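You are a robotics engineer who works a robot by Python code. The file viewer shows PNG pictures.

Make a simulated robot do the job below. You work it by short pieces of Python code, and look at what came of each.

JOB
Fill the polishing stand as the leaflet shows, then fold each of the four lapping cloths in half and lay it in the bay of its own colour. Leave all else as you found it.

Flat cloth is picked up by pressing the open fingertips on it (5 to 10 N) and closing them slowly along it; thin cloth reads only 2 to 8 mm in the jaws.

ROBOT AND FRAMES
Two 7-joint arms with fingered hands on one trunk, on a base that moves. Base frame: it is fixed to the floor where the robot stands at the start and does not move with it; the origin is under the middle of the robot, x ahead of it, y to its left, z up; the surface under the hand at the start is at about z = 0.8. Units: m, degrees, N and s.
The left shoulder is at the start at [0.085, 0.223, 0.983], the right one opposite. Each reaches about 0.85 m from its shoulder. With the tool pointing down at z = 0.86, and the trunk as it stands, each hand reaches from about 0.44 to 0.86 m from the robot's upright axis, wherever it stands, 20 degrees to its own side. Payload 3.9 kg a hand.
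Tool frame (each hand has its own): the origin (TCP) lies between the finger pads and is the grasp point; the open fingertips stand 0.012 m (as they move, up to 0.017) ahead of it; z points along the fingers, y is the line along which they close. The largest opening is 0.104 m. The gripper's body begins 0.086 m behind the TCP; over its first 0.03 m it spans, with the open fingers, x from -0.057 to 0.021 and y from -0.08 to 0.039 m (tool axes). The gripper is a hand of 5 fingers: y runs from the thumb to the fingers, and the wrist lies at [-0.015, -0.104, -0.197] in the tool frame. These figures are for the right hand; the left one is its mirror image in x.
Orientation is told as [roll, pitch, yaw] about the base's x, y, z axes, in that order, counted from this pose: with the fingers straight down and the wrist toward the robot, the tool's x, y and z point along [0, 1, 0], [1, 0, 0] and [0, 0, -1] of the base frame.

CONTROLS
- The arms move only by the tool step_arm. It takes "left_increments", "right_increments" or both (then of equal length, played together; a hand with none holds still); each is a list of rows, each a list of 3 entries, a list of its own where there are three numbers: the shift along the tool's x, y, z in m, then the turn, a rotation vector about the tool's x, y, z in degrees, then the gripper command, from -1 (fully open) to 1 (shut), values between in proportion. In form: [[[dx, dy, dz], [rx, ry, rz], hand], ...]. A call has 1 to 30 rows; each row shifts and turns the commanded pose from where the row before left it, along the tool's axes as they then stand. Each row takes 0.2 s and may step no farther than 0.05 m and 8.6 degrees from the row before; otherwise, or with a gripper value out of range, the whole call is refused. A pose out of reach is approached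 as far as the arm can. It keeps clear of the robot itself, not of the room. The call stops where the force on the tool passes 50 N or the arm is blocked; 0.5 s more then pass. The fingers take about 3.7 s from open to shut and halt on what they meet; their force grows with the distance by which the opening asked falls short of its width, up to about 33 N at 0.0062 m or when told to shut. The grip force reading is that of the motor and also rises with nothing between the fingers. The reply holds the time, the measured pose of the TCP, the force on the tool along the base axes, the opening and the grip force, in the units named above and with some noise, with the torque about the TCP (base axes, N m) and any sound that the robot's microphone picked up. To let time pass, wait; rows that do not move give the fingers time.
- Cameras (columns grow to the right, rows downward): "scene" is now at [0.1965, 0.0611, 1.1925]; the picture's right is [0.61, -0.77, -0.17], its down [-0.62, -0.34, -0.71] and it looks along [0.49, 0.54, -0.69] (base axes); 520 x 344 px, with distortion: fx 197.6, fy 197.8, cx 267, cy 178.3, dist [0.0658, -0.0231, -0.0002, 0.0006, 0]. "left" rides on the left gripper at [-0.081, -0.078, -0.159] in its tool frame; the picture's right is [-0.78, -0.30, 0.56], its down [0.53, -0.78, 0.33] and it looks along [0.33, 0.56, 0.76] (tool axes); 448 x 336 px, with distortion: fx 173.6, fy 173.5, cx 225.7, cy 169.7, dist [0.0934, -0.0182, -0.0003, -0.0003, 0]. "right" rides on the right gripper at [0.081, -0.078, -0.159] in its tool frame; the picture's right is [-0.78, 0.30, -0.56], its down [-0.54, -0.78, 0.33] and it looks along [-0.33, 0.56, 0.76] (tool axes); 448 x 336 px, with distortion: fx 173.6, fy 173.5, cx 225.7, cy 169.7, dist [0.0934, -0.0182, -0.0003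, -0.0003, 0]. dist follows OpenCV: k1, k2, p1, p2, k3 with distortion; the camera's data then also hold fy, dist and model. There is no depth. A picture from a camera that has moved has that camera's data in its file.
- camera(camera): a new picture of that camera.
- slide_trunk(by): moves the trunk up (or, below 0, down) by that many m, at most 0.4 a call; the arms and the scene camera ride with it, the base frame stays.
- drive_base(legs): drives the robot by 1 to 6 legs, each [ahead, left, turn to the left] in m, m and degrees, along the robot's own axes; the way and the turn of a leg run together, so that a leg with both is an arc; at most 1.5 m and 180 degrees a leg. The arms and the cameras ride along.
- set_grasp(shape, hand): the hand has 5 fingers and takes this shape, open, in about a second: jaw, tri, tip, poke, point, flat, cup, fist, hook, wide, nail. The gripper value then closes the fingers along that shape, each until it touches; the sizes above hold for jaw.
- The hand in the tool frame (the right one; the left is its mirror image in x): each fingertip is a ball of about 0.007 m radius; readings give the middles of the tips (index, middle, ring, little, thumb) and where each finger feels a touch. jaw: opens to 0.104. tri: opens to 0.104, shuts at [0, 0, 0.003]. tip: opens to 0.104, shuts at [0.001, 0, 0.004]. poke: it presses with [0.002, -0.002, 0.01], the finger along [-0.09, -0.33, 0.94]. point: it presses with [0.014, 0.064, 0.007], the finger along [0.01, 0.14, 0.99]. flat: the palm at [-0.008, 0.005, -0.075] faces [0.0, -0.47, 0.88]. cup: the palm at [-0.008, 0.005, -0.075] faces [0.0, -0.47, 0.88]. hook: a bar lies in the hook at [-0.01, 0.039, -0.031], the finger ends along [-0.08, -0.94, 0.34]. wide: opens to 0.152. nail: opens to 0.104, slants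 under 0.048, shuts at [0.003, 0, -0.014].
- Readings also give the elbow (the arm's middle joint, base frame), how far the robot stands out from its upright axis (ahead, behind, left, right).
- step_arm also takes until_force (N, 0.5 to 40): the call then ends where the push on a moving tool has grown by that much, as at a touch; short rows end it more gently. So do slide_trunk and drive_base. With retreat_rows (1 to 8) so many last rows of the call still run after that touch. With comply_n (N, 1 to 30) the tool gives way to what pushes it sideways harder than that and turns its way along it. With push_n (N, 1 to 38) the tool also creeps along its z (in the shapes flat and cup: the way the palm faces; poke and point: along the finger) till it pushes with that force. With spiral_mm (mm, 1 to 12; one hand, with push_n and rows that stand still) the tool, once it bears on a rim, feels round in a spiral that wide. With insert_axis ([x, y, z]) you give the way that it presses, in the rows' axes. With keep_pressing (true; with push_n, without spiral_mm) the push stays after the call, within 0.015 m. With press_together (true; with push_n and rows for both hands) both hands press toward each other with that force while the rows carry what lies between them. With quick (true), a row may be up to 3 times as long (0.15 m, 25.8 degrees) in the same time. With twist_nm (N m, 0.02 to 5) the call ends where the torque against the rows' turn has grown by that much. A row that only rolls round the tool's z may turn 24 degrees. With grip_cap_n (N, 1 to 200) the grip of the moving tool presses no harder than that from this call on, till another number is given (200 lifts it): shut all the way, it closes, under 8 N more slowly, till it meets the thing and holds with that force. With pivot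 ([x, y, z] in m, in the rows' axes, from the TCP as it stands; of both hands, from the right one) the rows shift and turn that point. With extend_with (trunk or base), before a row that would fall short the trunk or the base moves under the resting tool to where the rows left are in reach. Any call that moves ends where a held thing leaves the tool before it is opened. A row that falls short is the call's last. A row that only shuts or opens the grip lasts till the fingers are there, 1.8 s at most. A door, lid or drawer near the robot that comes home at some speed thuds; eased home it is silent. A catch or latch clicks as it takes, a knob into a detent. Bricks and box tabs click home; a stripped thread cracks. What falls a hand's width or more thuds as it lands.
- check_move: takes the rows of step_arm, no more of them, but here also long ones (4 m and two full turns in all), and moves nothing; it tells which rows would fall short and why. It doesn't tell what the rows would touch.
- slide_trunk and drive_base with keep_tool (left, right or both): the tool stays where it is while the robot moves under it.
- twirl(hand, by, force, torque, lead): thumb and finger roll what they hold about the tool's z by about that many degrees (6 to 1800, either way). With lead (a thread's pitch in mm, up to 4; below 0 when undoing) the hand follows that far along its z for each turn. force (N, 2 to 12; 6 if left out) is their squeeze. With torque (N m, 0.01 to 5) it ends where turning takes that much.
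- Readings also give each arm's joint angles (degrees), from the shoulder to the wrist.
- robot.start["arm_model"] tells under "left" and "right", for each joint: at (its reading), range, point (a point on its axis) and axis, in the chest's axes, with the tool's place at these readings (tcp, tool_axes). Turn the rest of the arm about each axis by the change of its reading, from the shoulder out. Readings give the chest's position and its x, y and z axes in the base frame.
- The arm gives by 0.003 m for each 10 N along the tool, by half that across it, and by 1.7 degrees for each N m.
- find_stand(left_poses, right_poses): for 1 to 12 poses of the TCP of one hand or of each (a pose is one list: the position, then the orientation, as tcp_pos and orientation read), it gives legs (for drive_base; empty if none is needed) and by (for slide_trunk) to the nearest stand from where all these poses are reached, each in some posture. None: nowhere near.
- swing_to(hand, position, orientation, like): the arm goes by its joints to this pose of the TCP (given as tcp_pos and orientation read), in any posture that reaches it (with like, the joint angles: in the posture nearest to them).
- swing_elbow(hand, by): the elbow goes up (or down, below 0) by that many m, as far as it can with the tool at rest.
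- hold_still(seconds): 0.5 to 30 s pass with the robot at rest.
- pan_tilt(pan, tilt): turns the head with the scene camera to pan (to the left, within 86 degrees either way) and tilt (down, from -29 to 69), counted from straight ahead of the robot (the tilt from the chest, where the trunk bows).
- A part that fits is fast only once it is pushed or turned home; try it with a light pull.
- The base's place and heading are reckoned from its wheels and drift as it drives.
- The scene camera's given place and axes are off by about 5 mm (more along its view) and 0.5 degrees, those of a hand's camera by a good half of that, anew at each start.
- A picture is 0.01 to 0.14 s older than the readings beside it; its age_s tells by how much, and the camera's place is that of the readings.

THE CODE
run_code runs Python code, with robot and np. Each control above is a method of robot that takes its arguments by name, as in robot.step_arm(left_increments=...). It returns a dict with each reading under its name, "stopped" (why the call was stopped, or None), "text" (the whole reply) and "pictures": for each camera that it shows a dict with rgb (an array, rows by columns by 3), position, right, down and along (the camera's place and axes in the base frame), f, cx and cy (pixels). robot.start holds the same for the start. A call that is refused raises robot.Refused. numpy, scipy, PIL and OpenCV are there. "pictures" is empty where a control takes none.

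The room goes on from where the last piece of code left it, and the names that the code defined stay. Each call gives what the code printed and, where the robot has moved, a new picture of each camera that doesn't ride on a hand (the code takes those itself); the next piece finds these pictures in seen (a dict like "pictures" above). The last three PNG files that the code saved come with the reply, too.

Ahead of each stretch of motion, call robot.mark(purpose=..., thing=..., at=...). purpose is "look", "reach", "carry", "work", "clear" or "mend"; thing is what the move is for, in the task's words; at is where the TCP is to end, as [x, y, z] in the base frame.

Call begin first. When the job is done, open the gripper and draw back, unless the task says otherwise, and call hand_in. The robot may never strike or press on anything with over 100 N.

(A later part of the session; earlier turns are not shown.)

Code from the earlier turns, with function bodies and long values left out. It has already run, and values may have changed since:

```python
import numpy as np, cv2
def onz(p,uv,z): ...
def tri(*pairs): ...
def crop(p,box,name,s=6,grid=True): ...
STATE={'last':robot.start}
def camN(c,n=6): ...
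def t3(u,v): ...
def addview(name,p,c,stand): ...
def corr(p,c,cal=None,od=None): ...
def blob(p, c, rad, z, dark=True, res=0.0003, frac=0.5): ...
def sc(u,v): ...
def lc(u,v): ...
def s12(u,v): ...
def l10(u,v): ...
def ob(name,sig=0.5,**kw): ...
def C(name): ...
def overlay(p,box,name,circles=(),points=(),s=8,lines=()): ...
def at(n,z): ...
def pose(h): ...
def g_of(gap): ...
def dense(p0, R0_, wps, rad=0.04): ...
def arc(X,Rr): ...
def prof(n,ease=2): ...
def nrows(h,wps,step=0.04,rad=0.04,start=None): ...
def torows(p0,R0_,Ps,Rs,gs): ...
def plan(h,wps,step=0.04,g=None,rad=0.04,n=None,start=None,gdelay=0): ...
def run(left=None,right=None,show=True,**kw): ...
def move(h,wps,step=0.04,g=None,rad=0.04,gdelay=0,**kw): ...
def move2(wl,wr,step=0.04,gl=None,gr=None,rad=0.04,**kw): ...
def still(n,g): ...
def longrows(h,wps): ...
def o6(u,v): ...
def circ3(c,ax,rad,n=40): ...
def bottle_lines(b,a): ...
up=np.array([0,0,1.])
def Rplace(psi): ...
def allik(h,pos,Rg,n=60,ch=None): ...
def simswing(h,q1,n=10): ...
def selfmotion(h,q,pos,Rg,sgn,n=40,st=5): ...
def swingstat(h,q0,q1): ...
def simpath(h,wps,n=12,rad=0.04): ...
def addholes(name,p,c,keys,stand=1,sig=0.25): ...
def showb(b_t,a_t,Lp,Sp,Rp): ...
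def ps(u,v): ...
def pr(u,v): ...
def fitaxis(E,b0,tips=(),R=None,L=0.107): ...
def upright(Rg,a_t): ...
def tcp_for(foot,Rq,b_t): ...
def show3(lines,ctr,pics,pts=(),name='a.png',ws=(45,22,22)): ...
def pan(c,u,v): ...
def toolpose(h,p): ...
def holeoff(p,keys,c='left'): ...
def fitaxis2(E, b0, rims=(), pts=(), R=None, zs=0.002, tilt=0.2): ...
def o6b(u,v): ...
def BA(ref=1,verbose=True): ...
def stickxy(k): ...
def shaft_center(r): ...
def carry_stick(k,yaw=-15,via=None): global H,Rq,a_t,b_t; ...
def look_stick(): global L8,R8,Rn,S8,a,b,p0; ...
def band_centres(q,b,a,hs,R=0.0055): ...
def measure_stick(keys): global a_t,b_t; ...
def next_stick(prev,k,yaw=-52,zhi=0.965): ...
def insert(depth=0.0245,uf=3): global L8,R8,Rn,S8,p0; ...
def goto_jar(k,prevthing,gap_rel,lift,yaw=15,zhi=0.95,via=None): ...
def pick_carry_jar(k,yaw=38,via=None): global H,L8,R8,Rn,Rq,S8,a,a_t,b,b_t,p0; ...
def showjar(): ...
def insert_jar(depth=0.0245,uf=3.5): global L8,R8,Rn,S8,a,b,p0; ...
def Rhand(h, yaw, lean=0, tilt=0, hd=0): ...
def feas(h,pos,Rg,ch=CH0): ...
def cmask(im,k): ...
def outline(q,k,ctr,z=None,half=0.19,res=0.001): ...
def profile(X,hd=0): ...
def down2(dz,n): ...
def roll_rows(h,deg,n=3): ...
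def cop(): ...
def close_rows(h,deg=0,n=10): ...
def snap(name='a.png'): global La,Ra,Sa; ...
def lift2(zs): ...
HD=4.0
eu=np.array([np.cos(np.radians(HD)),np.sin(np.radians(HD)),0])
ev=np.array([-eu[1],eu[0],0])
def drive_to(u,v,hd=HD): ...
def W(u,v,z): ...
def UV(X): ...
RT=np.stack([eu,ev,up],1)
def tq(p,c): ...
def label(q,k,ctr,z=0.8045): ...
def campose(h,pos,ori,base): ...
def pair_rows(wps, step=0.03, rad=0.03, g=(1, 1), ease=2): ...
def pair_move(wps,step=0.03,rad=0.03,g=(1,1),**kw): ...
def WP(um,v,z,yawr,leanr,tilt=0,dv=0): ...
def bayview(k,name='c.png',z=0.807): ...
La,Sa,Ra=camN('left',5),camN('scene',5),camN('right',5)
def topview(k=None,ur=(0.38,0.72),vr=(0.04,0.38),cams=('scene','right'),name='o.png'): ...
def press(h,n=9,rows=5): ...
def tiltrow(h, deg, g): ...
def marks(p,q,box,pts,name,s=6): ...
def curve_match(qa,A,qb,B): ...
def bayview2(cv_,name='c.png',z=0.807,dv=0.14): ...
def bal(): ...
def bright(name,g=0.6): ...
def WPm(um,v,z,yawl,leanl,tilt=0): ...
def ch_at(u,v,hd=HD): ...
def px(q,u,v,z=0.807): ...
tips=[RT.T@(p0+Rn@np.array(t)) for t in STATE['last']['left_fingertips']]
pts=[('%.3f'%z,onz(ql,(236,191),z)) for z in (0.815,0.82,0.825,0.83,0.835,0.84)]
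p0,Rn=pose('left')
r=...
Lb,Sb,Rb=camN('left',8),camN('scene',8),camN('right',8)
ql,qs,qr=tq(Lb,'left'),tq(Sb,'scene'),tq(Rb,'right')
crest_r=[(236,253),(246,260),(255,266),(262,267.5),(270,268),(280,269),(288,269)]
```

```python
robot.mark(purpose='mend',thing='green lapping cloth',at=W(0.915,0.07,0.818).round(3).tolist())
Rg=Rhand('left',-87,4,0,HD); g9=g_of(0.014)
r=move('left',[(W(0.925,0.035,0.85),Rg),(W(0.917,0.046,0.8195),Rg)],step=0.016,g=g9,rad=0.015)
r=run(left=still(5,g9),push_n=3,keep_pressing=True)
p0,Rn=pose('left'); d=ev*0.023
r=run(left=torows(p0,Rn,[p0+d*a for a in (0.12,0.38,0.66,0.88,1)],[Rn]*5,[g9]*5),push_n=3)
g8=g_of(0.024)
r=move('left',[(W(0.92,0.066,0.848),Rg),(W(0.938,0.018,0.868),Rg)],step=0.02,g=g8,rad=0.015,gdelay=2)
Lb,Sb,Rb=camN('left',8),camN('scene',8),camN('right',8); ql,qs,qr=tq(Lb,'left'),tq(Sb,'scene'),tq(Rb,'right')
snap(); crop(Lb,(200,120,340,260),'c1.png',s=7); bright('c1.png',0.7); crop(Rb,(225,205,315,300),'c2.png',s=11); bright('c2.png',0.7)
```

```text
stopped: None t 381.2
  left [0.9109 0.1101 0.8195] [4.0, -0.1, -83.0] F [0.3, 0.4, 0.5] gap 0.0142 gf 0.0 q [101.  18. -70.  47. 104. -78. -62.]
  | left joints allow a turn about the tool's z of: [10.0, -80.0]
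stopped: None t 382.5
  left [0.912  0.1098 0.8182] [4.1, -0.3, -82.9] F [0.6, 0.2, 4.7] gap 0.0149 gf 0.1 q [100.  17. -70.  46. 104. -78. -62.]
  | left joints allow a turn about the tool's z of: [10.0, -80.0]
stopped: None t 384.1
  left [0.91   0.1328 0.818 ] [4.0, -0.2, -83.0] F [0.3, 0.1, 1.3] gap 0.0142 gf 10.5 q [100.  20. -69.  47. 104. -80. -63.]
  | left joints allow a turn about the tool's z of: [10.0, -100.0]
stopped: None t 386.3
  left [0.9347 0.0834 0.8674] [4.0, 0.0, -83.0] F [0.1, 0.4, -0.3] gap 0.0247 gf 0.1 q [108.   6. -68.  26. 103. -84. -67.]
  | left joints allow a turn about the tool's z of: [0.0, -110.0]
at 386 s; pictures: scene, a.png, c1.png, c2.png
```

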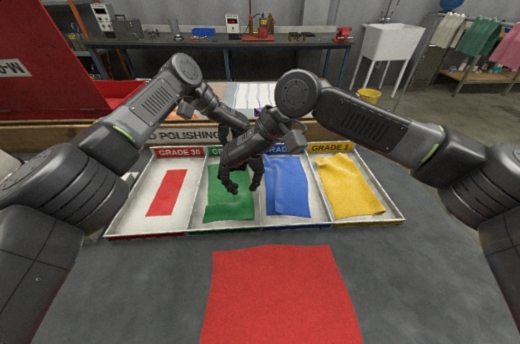

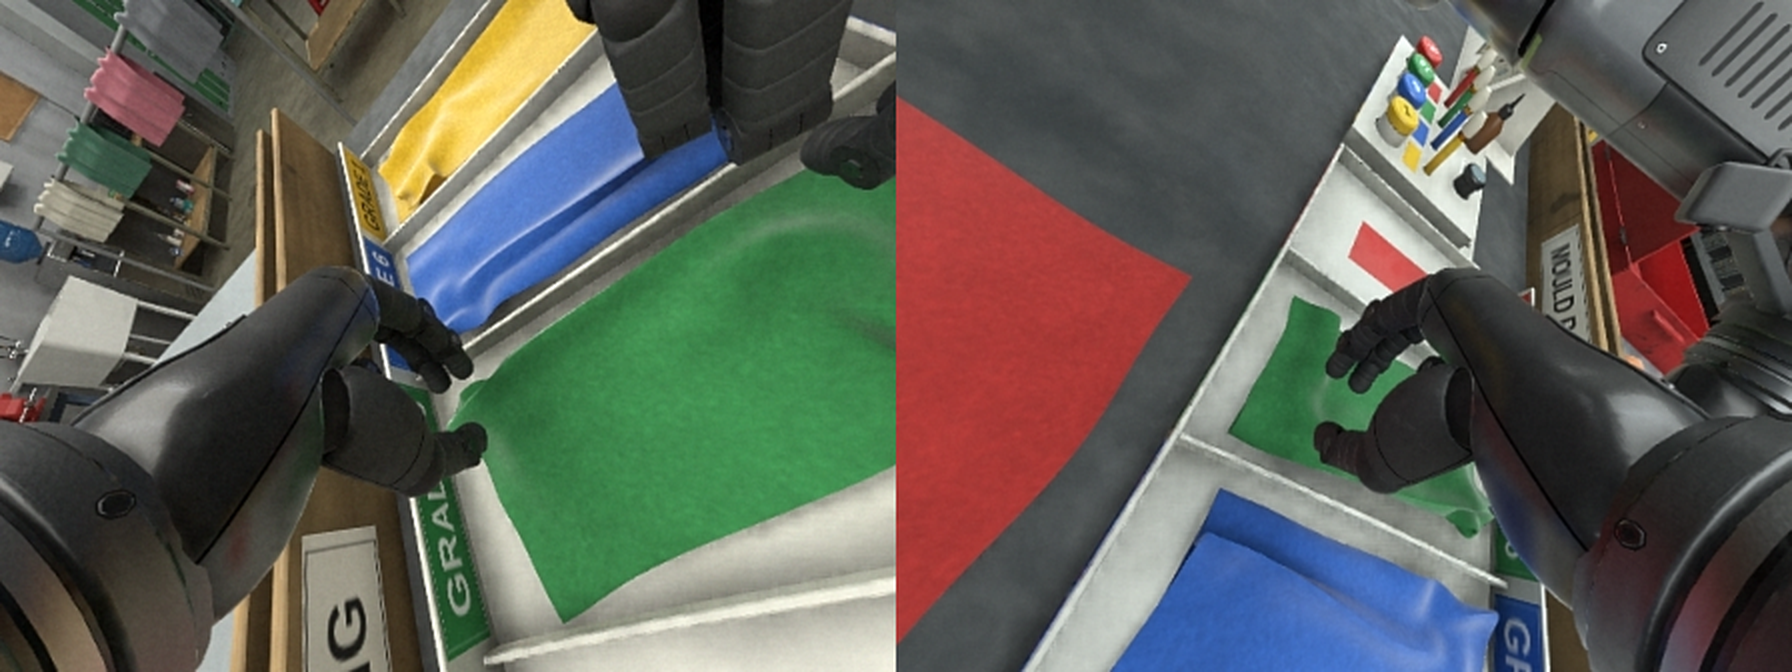

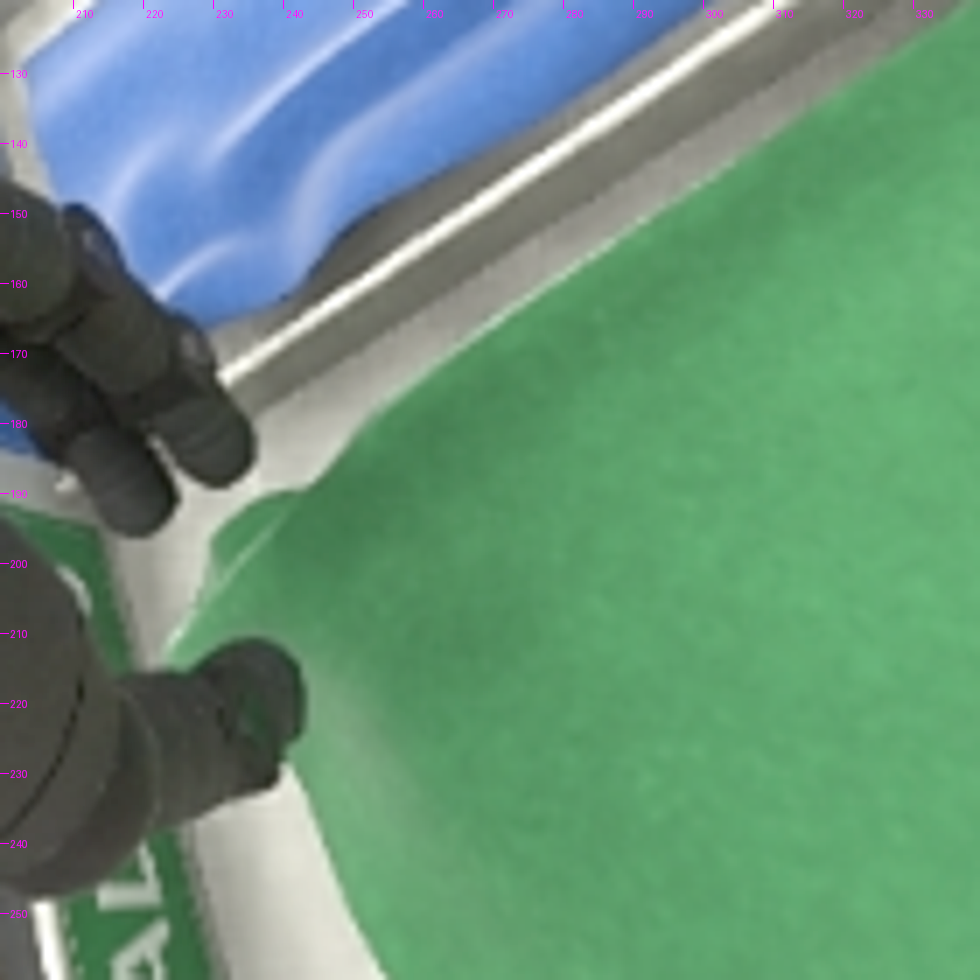

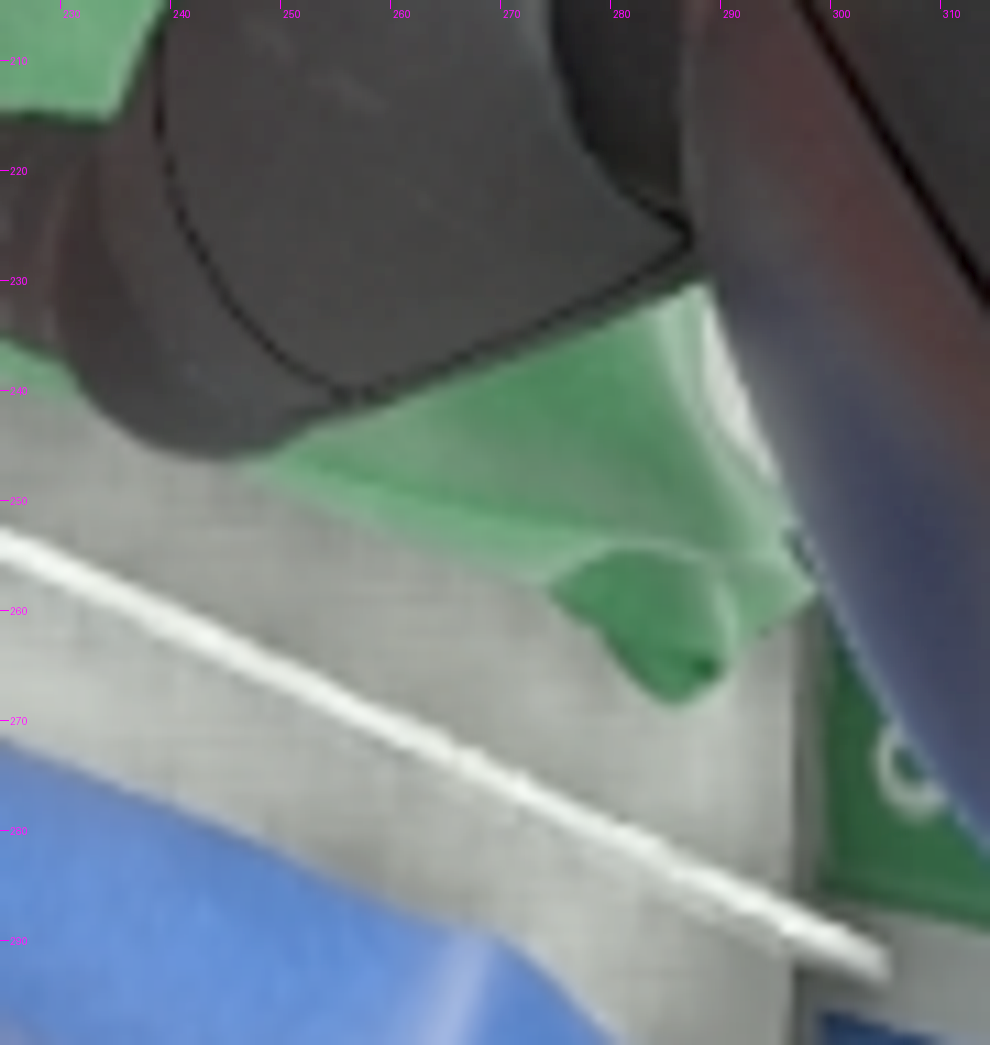

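```python
print('tip',tri((ql,(222,213)),(qr,(298,258))))
print('horn',tri((ql,(231,197)),(qr,(286,268))))
print('upper line'); curve_match(ql,[(228,206),(236,197),(244,189),(252,180),(262,172),(275,163)],qr,[(298,258),(290,255),(282,254),(272,253),(262,250.5),(250,246.5),(240,243)])
print('lower line'); curve_match(ql,[(244,189),(252,180),(262,172),(275,163),(300,146)],qr,[(280,259),(274,258),(262,254),(247,247),(231,241),(225,238)])
bayview2(0.04)
```

```text
tip (array([0.98333833, 0.00612827, 0.81910997]), [0.0006, 0.0006])
horn (array([ 0.9698575 , -0.01533574,  0.80567971]), [0.0001, 0.0001])
upper line
(228, 206) [295. 257.] [0.9678 0.0032 0.824 ] [0.0, 0.0]
(236, 197) [289. 255.] [ 9.492e-01 -5.000e-04  8.282e-01] [0.0, 0.0]
(244, 189) [283. 254.] [ 0.9343 -0.0048  0.8278] [0.0, 0.0]
(252, 180) [277. 253.] [ 0.9188 -0.0094  0.8291] [0.0001, 0.0001]
(262, 172) [268. 252.] [ 0.9033 -0.0132  0.8266] [0.0, 0.0]
(275, 163) [258. 249.] [ 0.8845 -0.0161  0.8237] [0.0, 0.0]
lower line
(244, 189) [279. 259.] [ 0.9399 -0.0106  0.8162] [0.0, 0.0]
(252, 180) [273. 258.] [ 0.9228 -0.0148  0.819 ] [0.0, 0.0]
(262, 172) [266. 255.] [ 0.9056 -0.0172  0.8193] [0.0001, 0.0001]
(275, 163) [256. 251.] [ 0.8856 -0.0187  0.8191] [0.0001, 0.0001]
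(300, 146) [239. 244.] [ 0.8513 -0.0212  0.8185] [0.0, 0.0]
at 386 s; pictures: t.png, c.png
```

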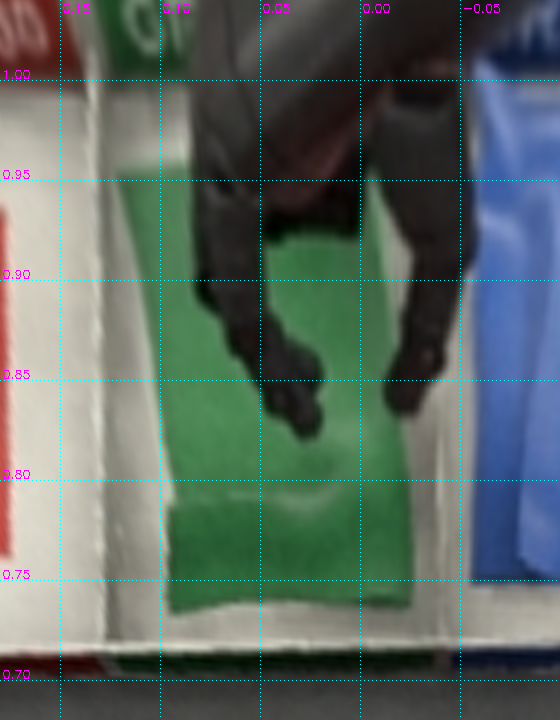

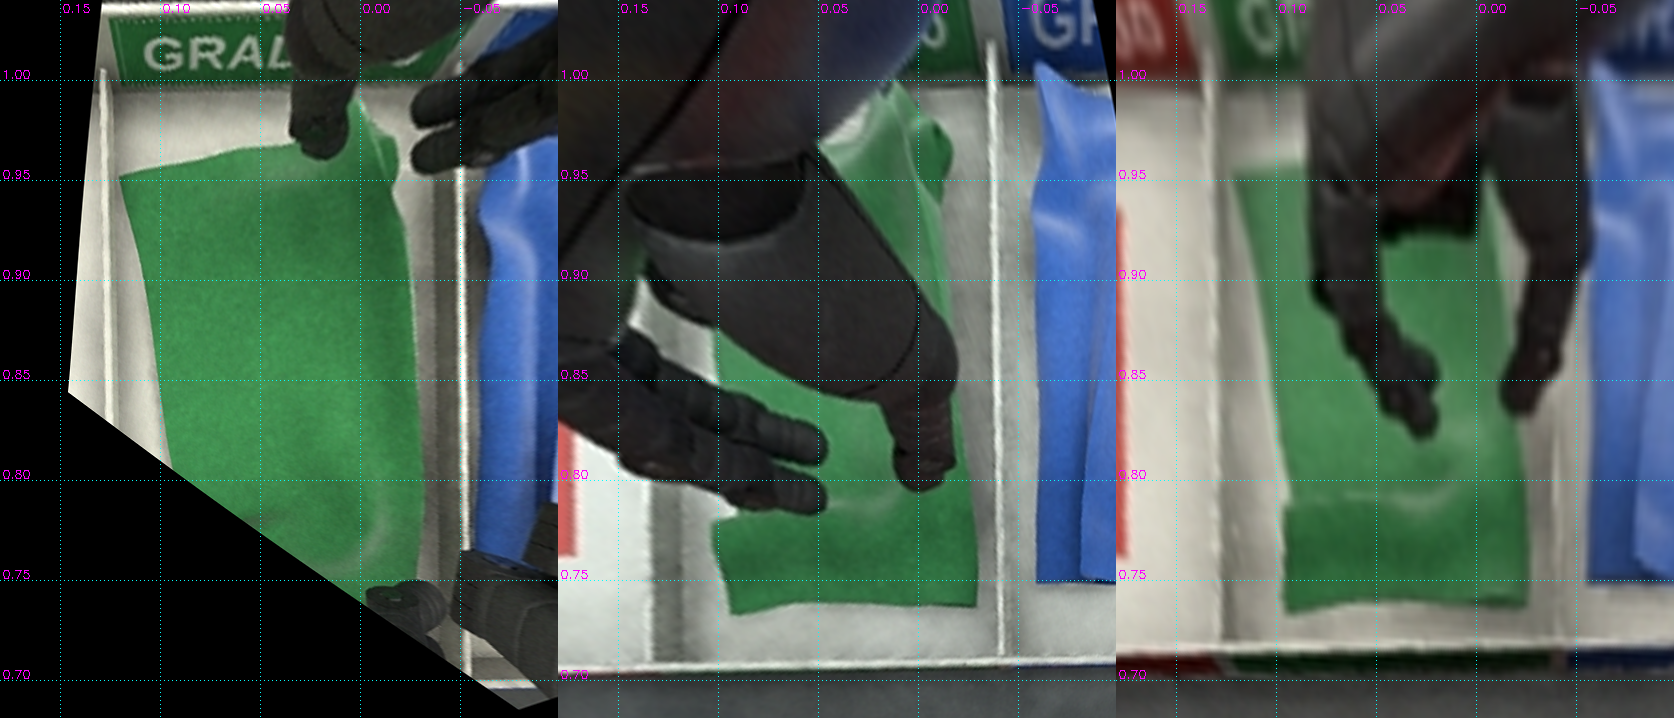

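```python
robot.mark(purpose='mend',thing='green lapping cloth',at=W(0.932,-0.005,0.825).round(3).tolist())
Rg=Rhand('left',-82,4,0,HD)
r=move('left',[(W(0.934,0.0,0.85),Rg),(W(0.933,-0.0035,0.825),Rg)],step=0.015,rad=0.012)
if abs(r['left_ft_force'][1])<2 and r['left_ft_force'][2]<2:
    p0,Rn=pose('left')
    r=run(left=torows(p0,Rn,[p0+ev*a for a in (0.0015,0.0035,0.0055,0.007,0.008)],[Rn]*5,[1.0]*5)+still(2,1.0),grip_cap_n=12); print(r['left_fingertips'])
    p0,Rn=pose('left')
    r=run(left=torows(p0,Rn,[p0+up*0.005+ev*0.001,p0+up*0.014+ev*0.004-eu*0.002,p0+up*0.022+ev*0.009-eu*0.004],[Rn]*3,[1.0]*3)); print(UV(pose('left')[0]))
snap(); crop(Ra,(225,205,315,300),'c2.png',s=10); bright('c2.png',0.7)
```

```text
stopped: None t 387.9
  left [0.9303 0.0611 0.8251] [3.7, -0.5, -77.9] F [0.1, 0.4, -0.3] gap 0.0247 gf 0.0 q [102.   9. -68.  39. 100. -76. -56.]
  | left joints allow a turn about the tool's z of: [10.0, -60.0]
stopped: None t 389.8
  left [0.9297 0.0699 0.8246] [3.7, -0.6, -77.9] F [0.2, 0.2, -0.3] gap 0.0 gf 12.0 q [102.  11. -71.  40. 102. -75. -57.]
  | left joints allow a turn about the tool's z of: [10.0, -60.0]
[[-0.0092, 0.0024, 0.0037], [0.0085, 0.0023, 0.0045], [0.0249, -0.0068, -0.0571], [0.0362, -0.0077, -0.0629], [0.0001, -0.0099, 0.005]]
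stopped: None t 391.2
  left [0.9251 0.0785 0.8467] [3.7, -0.6, -77.9] F [0.1, 0.4, -0.5] gap 0.0 gf 12.9 q [104.  12. -70.  42. 102. -77. -55.]
  | left joints allow a turn about the tool's z of: [10.0, -80.0]
[0.92832239 0.01377706 0.8467    ]
at 391 s; pictures: scene, a.png, c2.png
```

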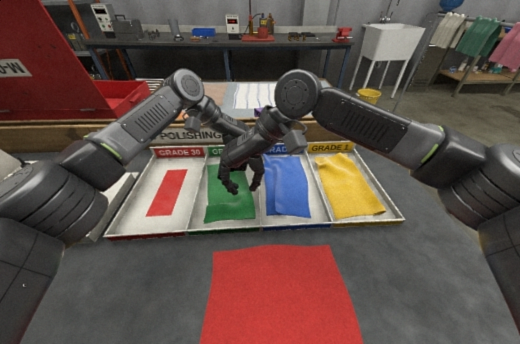

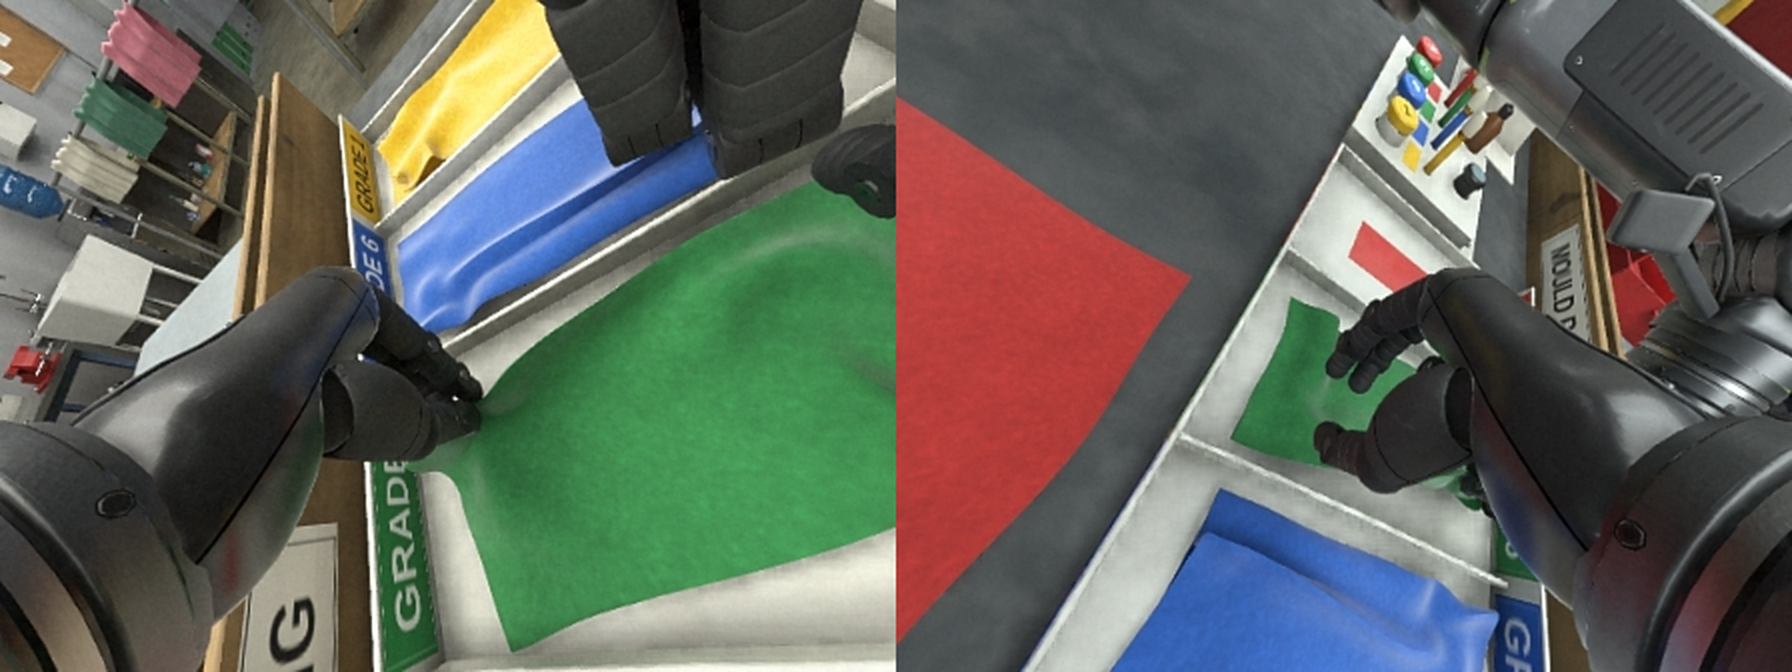

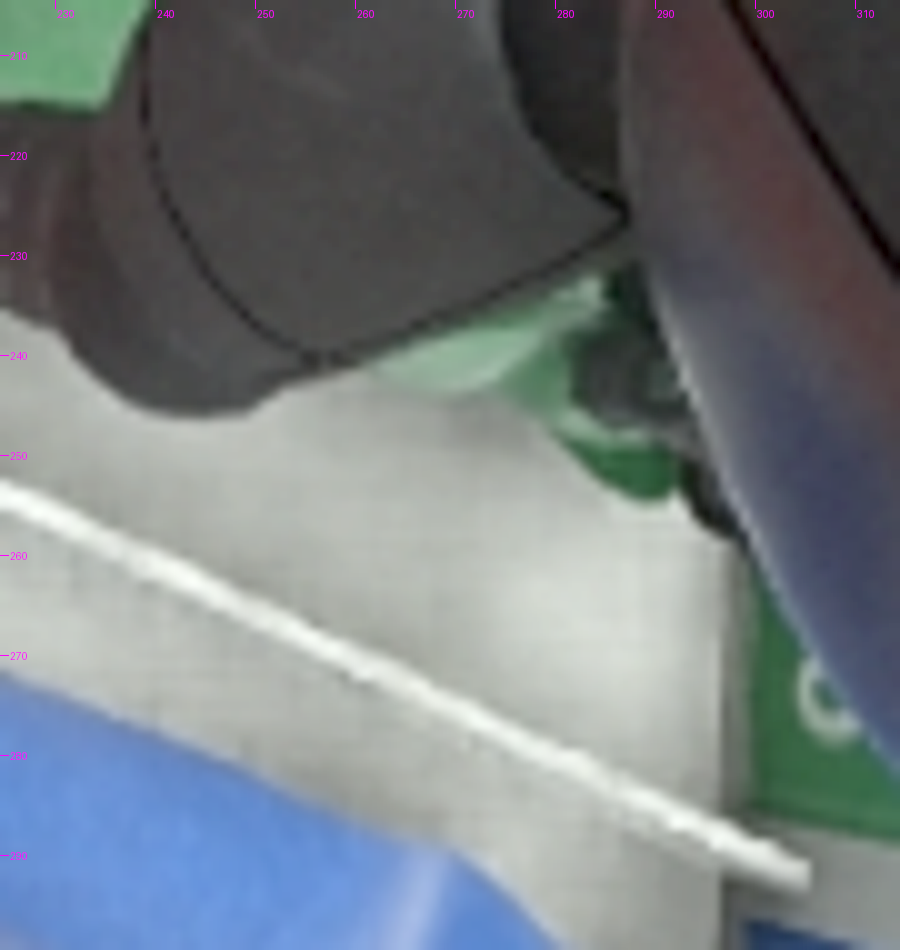

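```python
Rg2=Rhand('left',-78,0,0,HD)
r=move('left',[(W(0.924,0.03,0.885),Rg2),(W(0.922,0.04,0.92),Rg2)],step=0.018,rad=0.015)
Lb,Sb,Rb=camN('left',6),camN('scene',6),camN('right',6); ql,qs,qr=tq(Lb,'left'),tq(Sb,'scene'),tq(Rb,'right')
snap(); crop(Sb,(195,160,275,232),'c3.png',s=12)
```

```text
stopped: None t 393.1
  left [0.9173 0.1044 0.9204] [0.3, 0.0, -74.3] F [-0.1, 0.4, -0.4] gap 0.0 gf 12.4 q [111.  12. -67.  36. 103. -86. -52.]
  | left joints allow a turn about the tool's z of: [10.0, -150.0]
at 393 s; pictures: scene, a.png, c3.png
```

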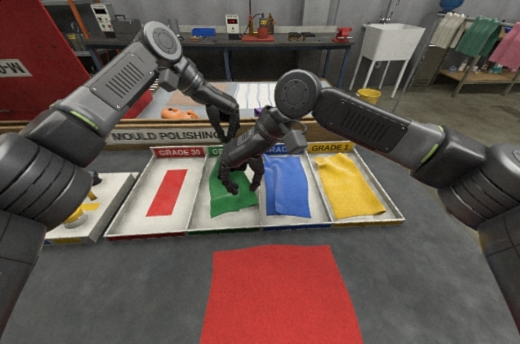

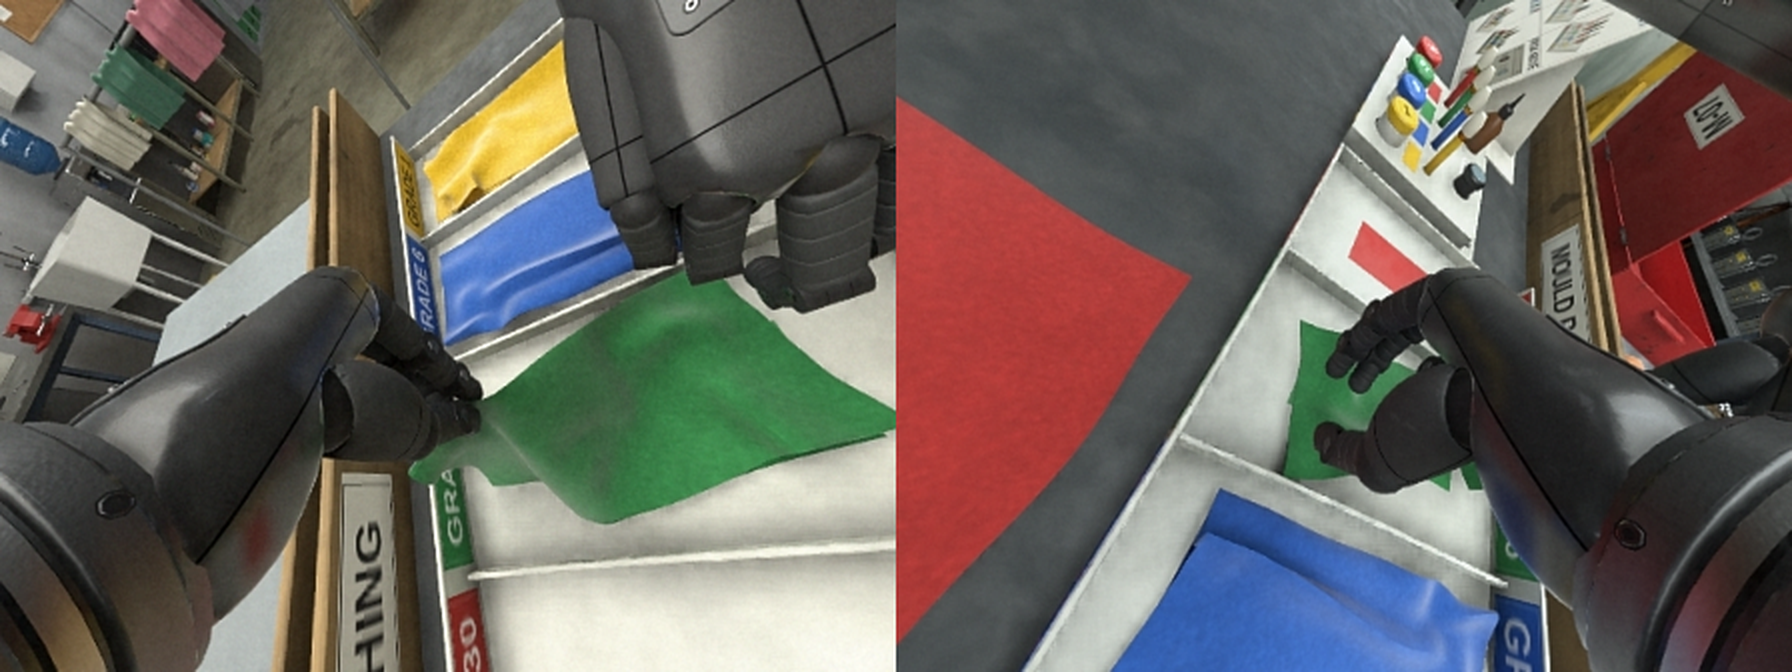

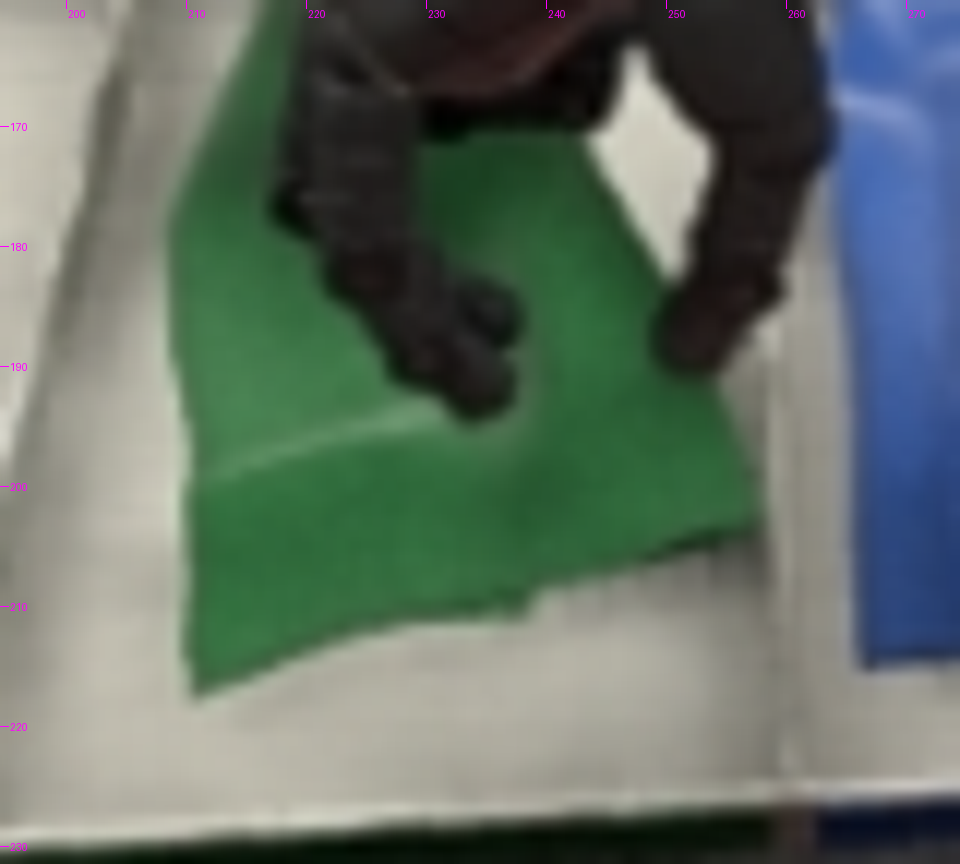

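```python
crop(Lb,(300,125,448,250),'c1.png',s=8); bright('c1.png',0.7); crop(Rb,(180,150,300,255),'c2.png',s=9); bright('c2.png',0.7); crop(Lb,(195,180,330,275),'c3.png',s=8); bright('c3.png',0.7)
print('near corner',tri((qs,(211,217.3)),(qr,(202,160.5))))
print('notch',tri((qs,(238,210.5)),(qr,(196.5,202)),(ql,(386.5,161))))
print('fold near end',tri((qs,(258,203)),(qr,(194,239))))
curve_match(ql,[(245,198),(262,187),(280,172),(295,159),(310,150),(330,141)],qs,[(236,157),(243,171),(250,183),(254,191),(258,201)])
```

```text
near corner (array([0.74873924, 0.0772021 , 0.80538702]), [0.001, 0.001])
notch (array([0.76754308, 0.01156056, 0.80448277]), [0.0027, 0.0031, 0.0014])
fold near end (array([ 0.78637028, -0.03786119,  0.80747636]), [0.0016, 0.0016])
(245, 198) [236. 157.] [0.9311 0.022  0.8541] [0.0035, 0.0035]
(262, 187) [236. 157.] [0.8969 0.0203 0.8762] [0.0001, 0.0001]
(280, 172) [238. 161.] [0.869  0.0127 0.883 ] [0.0, 0.0]
(295, 159) [239. 164.] [0.8482 0.0074 0.8898] [0.0, 0.0]
(310, 150) [243. 171.] [ 0.8318 -0.0017  0.8787] [0.0, 0.0]
(330, 141) [254. 190.] [ 0.8079 -0.0263  0.8335] [0.0, 0.0]
at 393 s; pictures: c1.png, c2.png, c3.png
```

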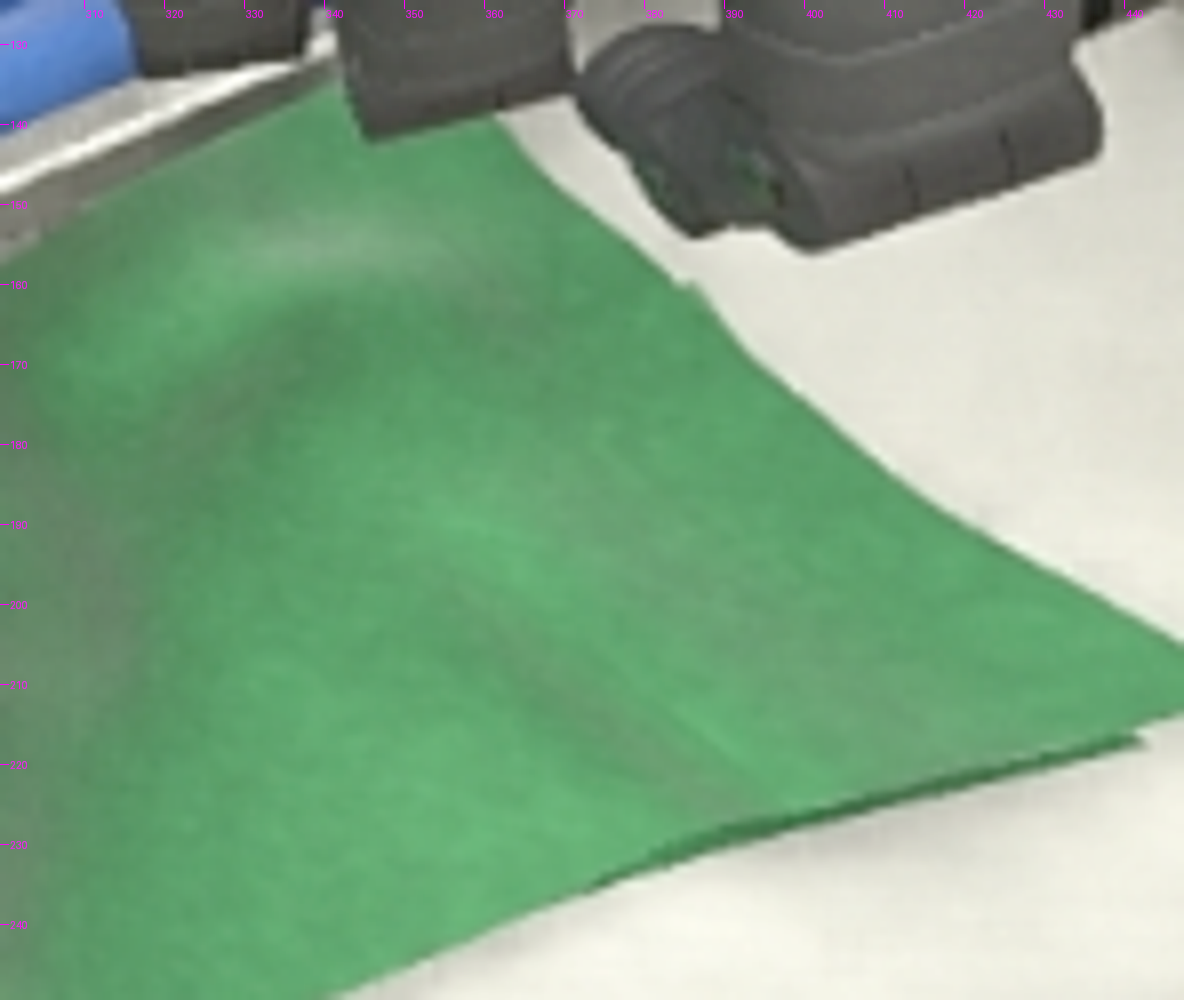

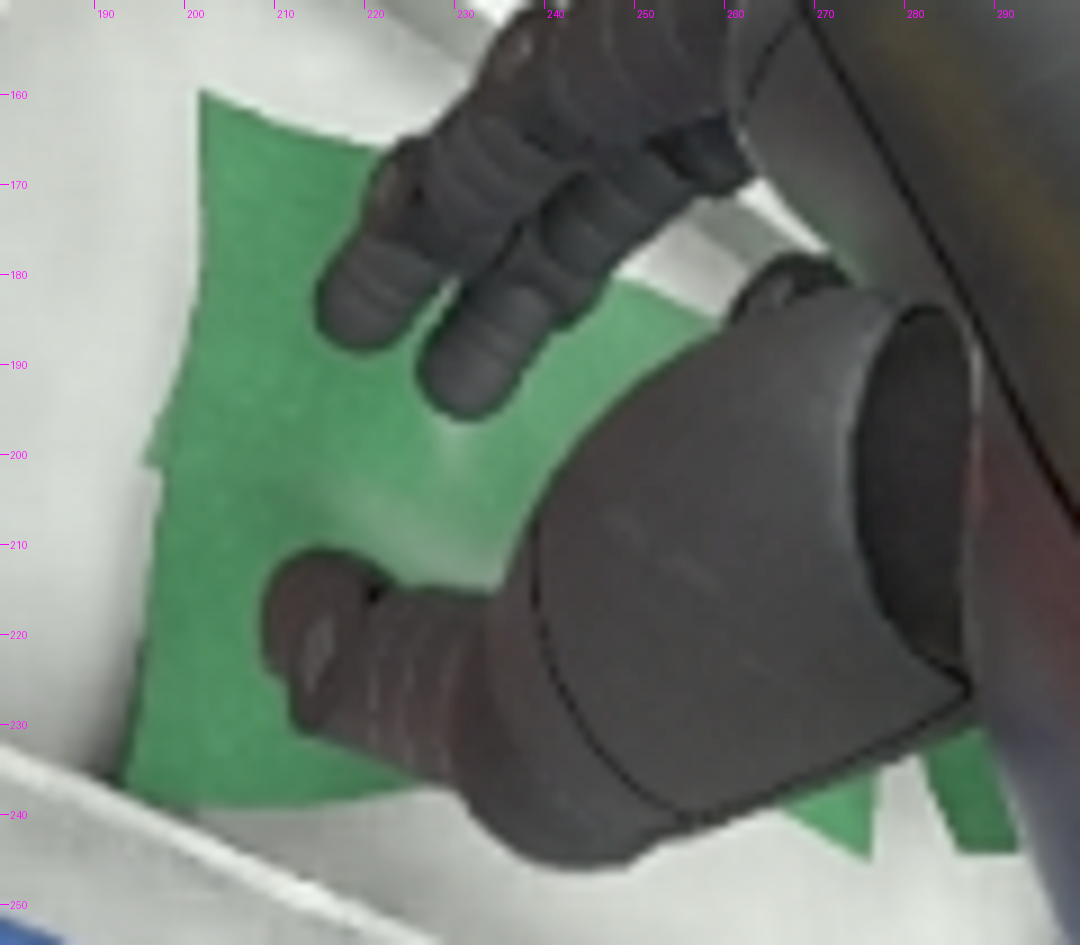

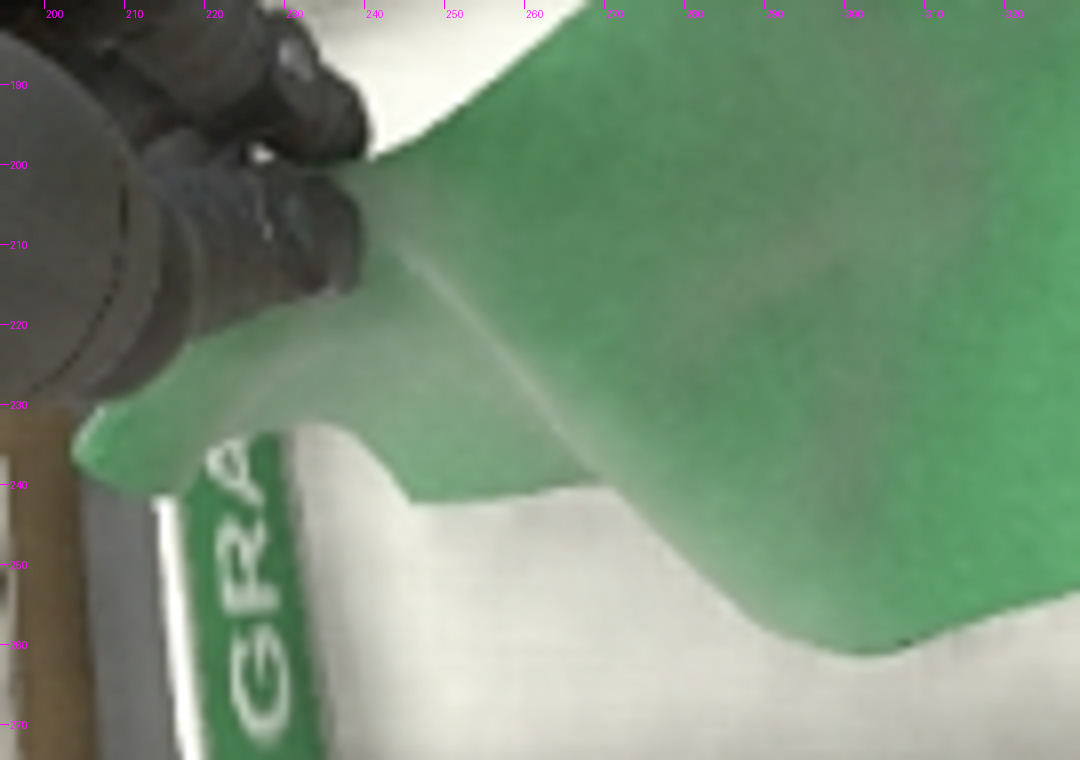

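```python
Rr1=Rhand('right',104,0,0.2,HD); Rg2=pose('left')[1]; gR=g_of(0.02)
wps=[(W(0.921,0.042,0.915),Rg2,W(0.784,0.003,0.85),Rr1),(W(0.918,0.044,0.908),Rg2,W(0.790,0.005,0.8195),Rr1)]
r=pair_move(wps,step=0.018,rad=0.015,g=(1.0,gR))
r=run(right=still(5,gR),push_n=4.5,keep_pressing=True)
snap()
```

```text
stopped: None t 395.7
  left [0.9121 0.1074 0.9081] [0.3, 0.0, -74.3] F [0.1, 0.4, -0.3] gap 0.0 gf 12.2 q [109.  15. -67.  42. 103. -85. -50.]
  right [0.7876 0.0603 0.8195] [0.2, -0.2, 107.9] F [0.3, 0.0, 0.2] gap 0.0198 gf 0.0 q [100.  15. -76.  70. 110. -76. -51.]
  | left joints allow a turn about the tool's z of: [10.0, -150.0]
  | right joints allow a turn about the tool's z of: [200.0, -50.0]
stopped: None t 397.1
  right [0.7878 0.06   0.8177] [0.2, -0.2, 107.9] F [0.6, -0.4, 5.5] gap 0.0198 gf 0.1 q [100.  15. -76.  70. 110. -76. -51.]
  | right joints allow a turn about the tool's z of: [200.0, -40.0]
at 397 s; pictures: scene, a.png
```

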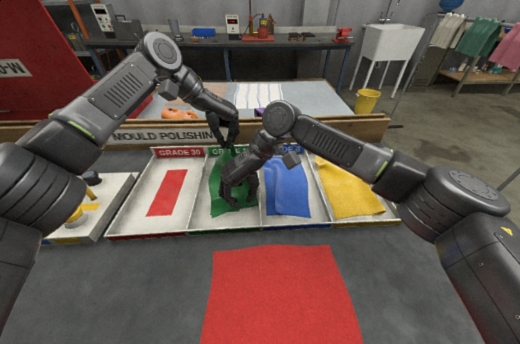

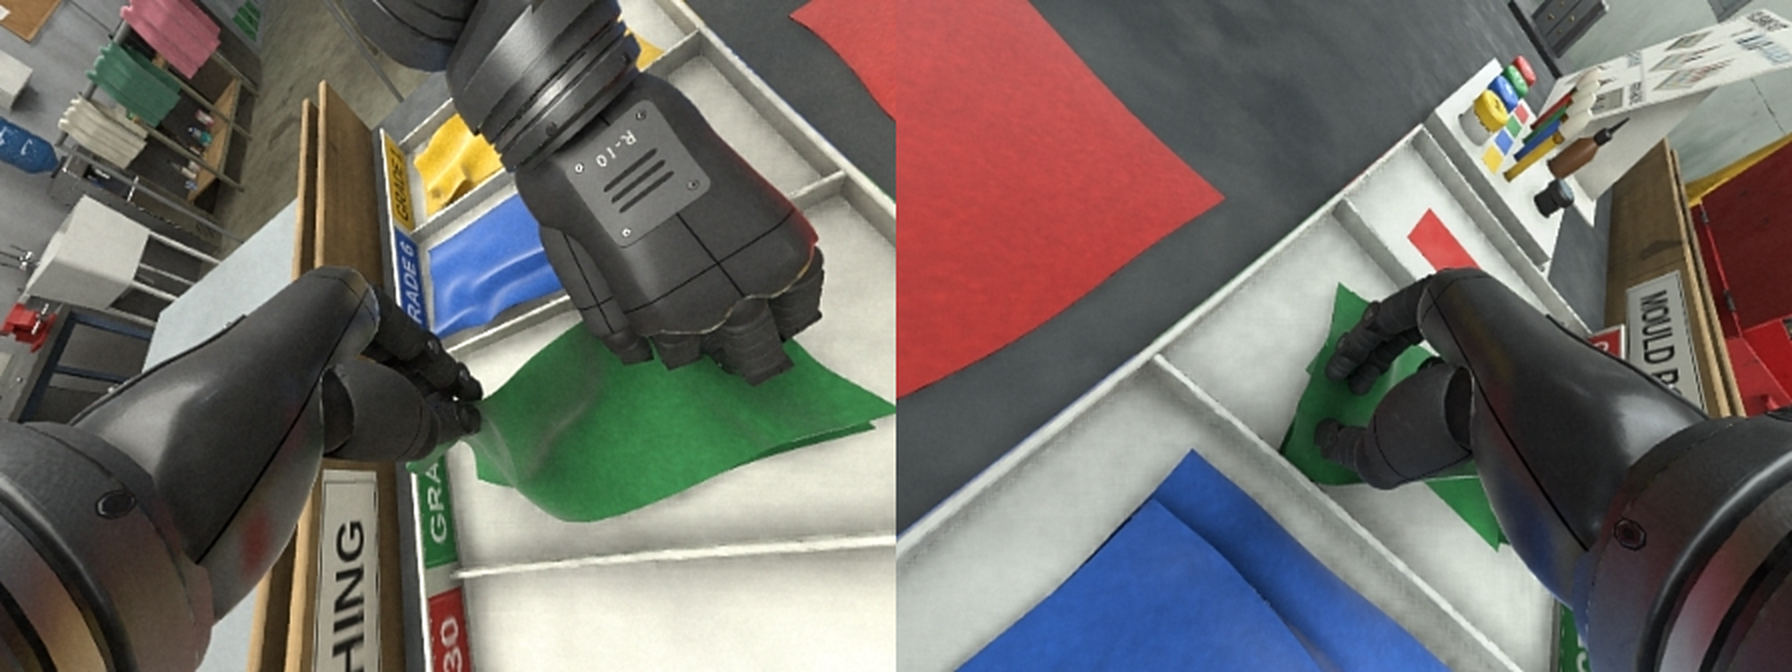

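```python
import inspect
print(STATE['last']['text'][:2500])
snap()
```

```text
clock: 397.1
left_tcp_pos: [0.9122, 0.1069, 0.907]
left_orientation: [0.3, 0.0, -74.3]
left_ft_force: [0.1, 0.5, -0.3]
left_mean force: [0.11, 0.44, -0.37]
left_torque: [-0.08, 0.02, -0.02]
left_finger_gap: 0.0
left_gripper_force: 12.1
left_shape: tri
left_fingertips: [[-0.0075, 0.0031, 0.004], [0.0092, 0.001, 0.0047], [0.0245, -0.0048, -0.0656], [0.0364, -0.0057, -0.07], [-0.0003, -0.0082, 0.0056]]
left_joint angles: [108.8, 14.6, -67.0, 41.4, 102.7, -84.5, -49.9]
left_elbow: [0.617, 0.297, 1.017]
right_tcp_pos: [0.7878, 0.06, 0.8177]
right_orientation: [0.2, -0.2, 107.9]
right_ft_force: [0.6, -0.4, 5.5]
right_mean force: [0.35, -0.16, 3.62]
right_still pressing with: 4.5
right_torque: [-0.06, 0.05, 0.01]
right_finger_gap: 0.0198
right_gripper_force: 0.1
right_shape: tri
right_fingertips: [[0.0094, 0.0164, 0.0042], [-0.0085, 0.0171, 0.0048], [-0.0251, -0.0062, -0.0544], [-0.0373, -0.0074, -0.0622], [0.0004, -0.0184, 0.0027]]
right_joint angles: [100.1, 14.8, -75.8, 70.2, 109.5, -76.4, -50.9]
right_elbow: [0.656, -0.277, 0.965]
right joints allow a turn about the tool's z of: [200.0, -40.0]
trunk travel left (down, up): [-0.12, 0.271]
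robot x, y, heading: [0.2371, -0.0143, 3.8]
stands out: [0.75, 0.44, 0.36, 0.36]
chest position: [0.2814, -0.0129, 0.9965]
chest axes: [[0.9635, 0.0632, -0.2601], [-0.0655, 0.9979, -0.0003], [0.2596, 0.0173, 0.9656]]
head pan, tilt: [-3.0, 27.0]
at 397 s; pictures: a.png
```

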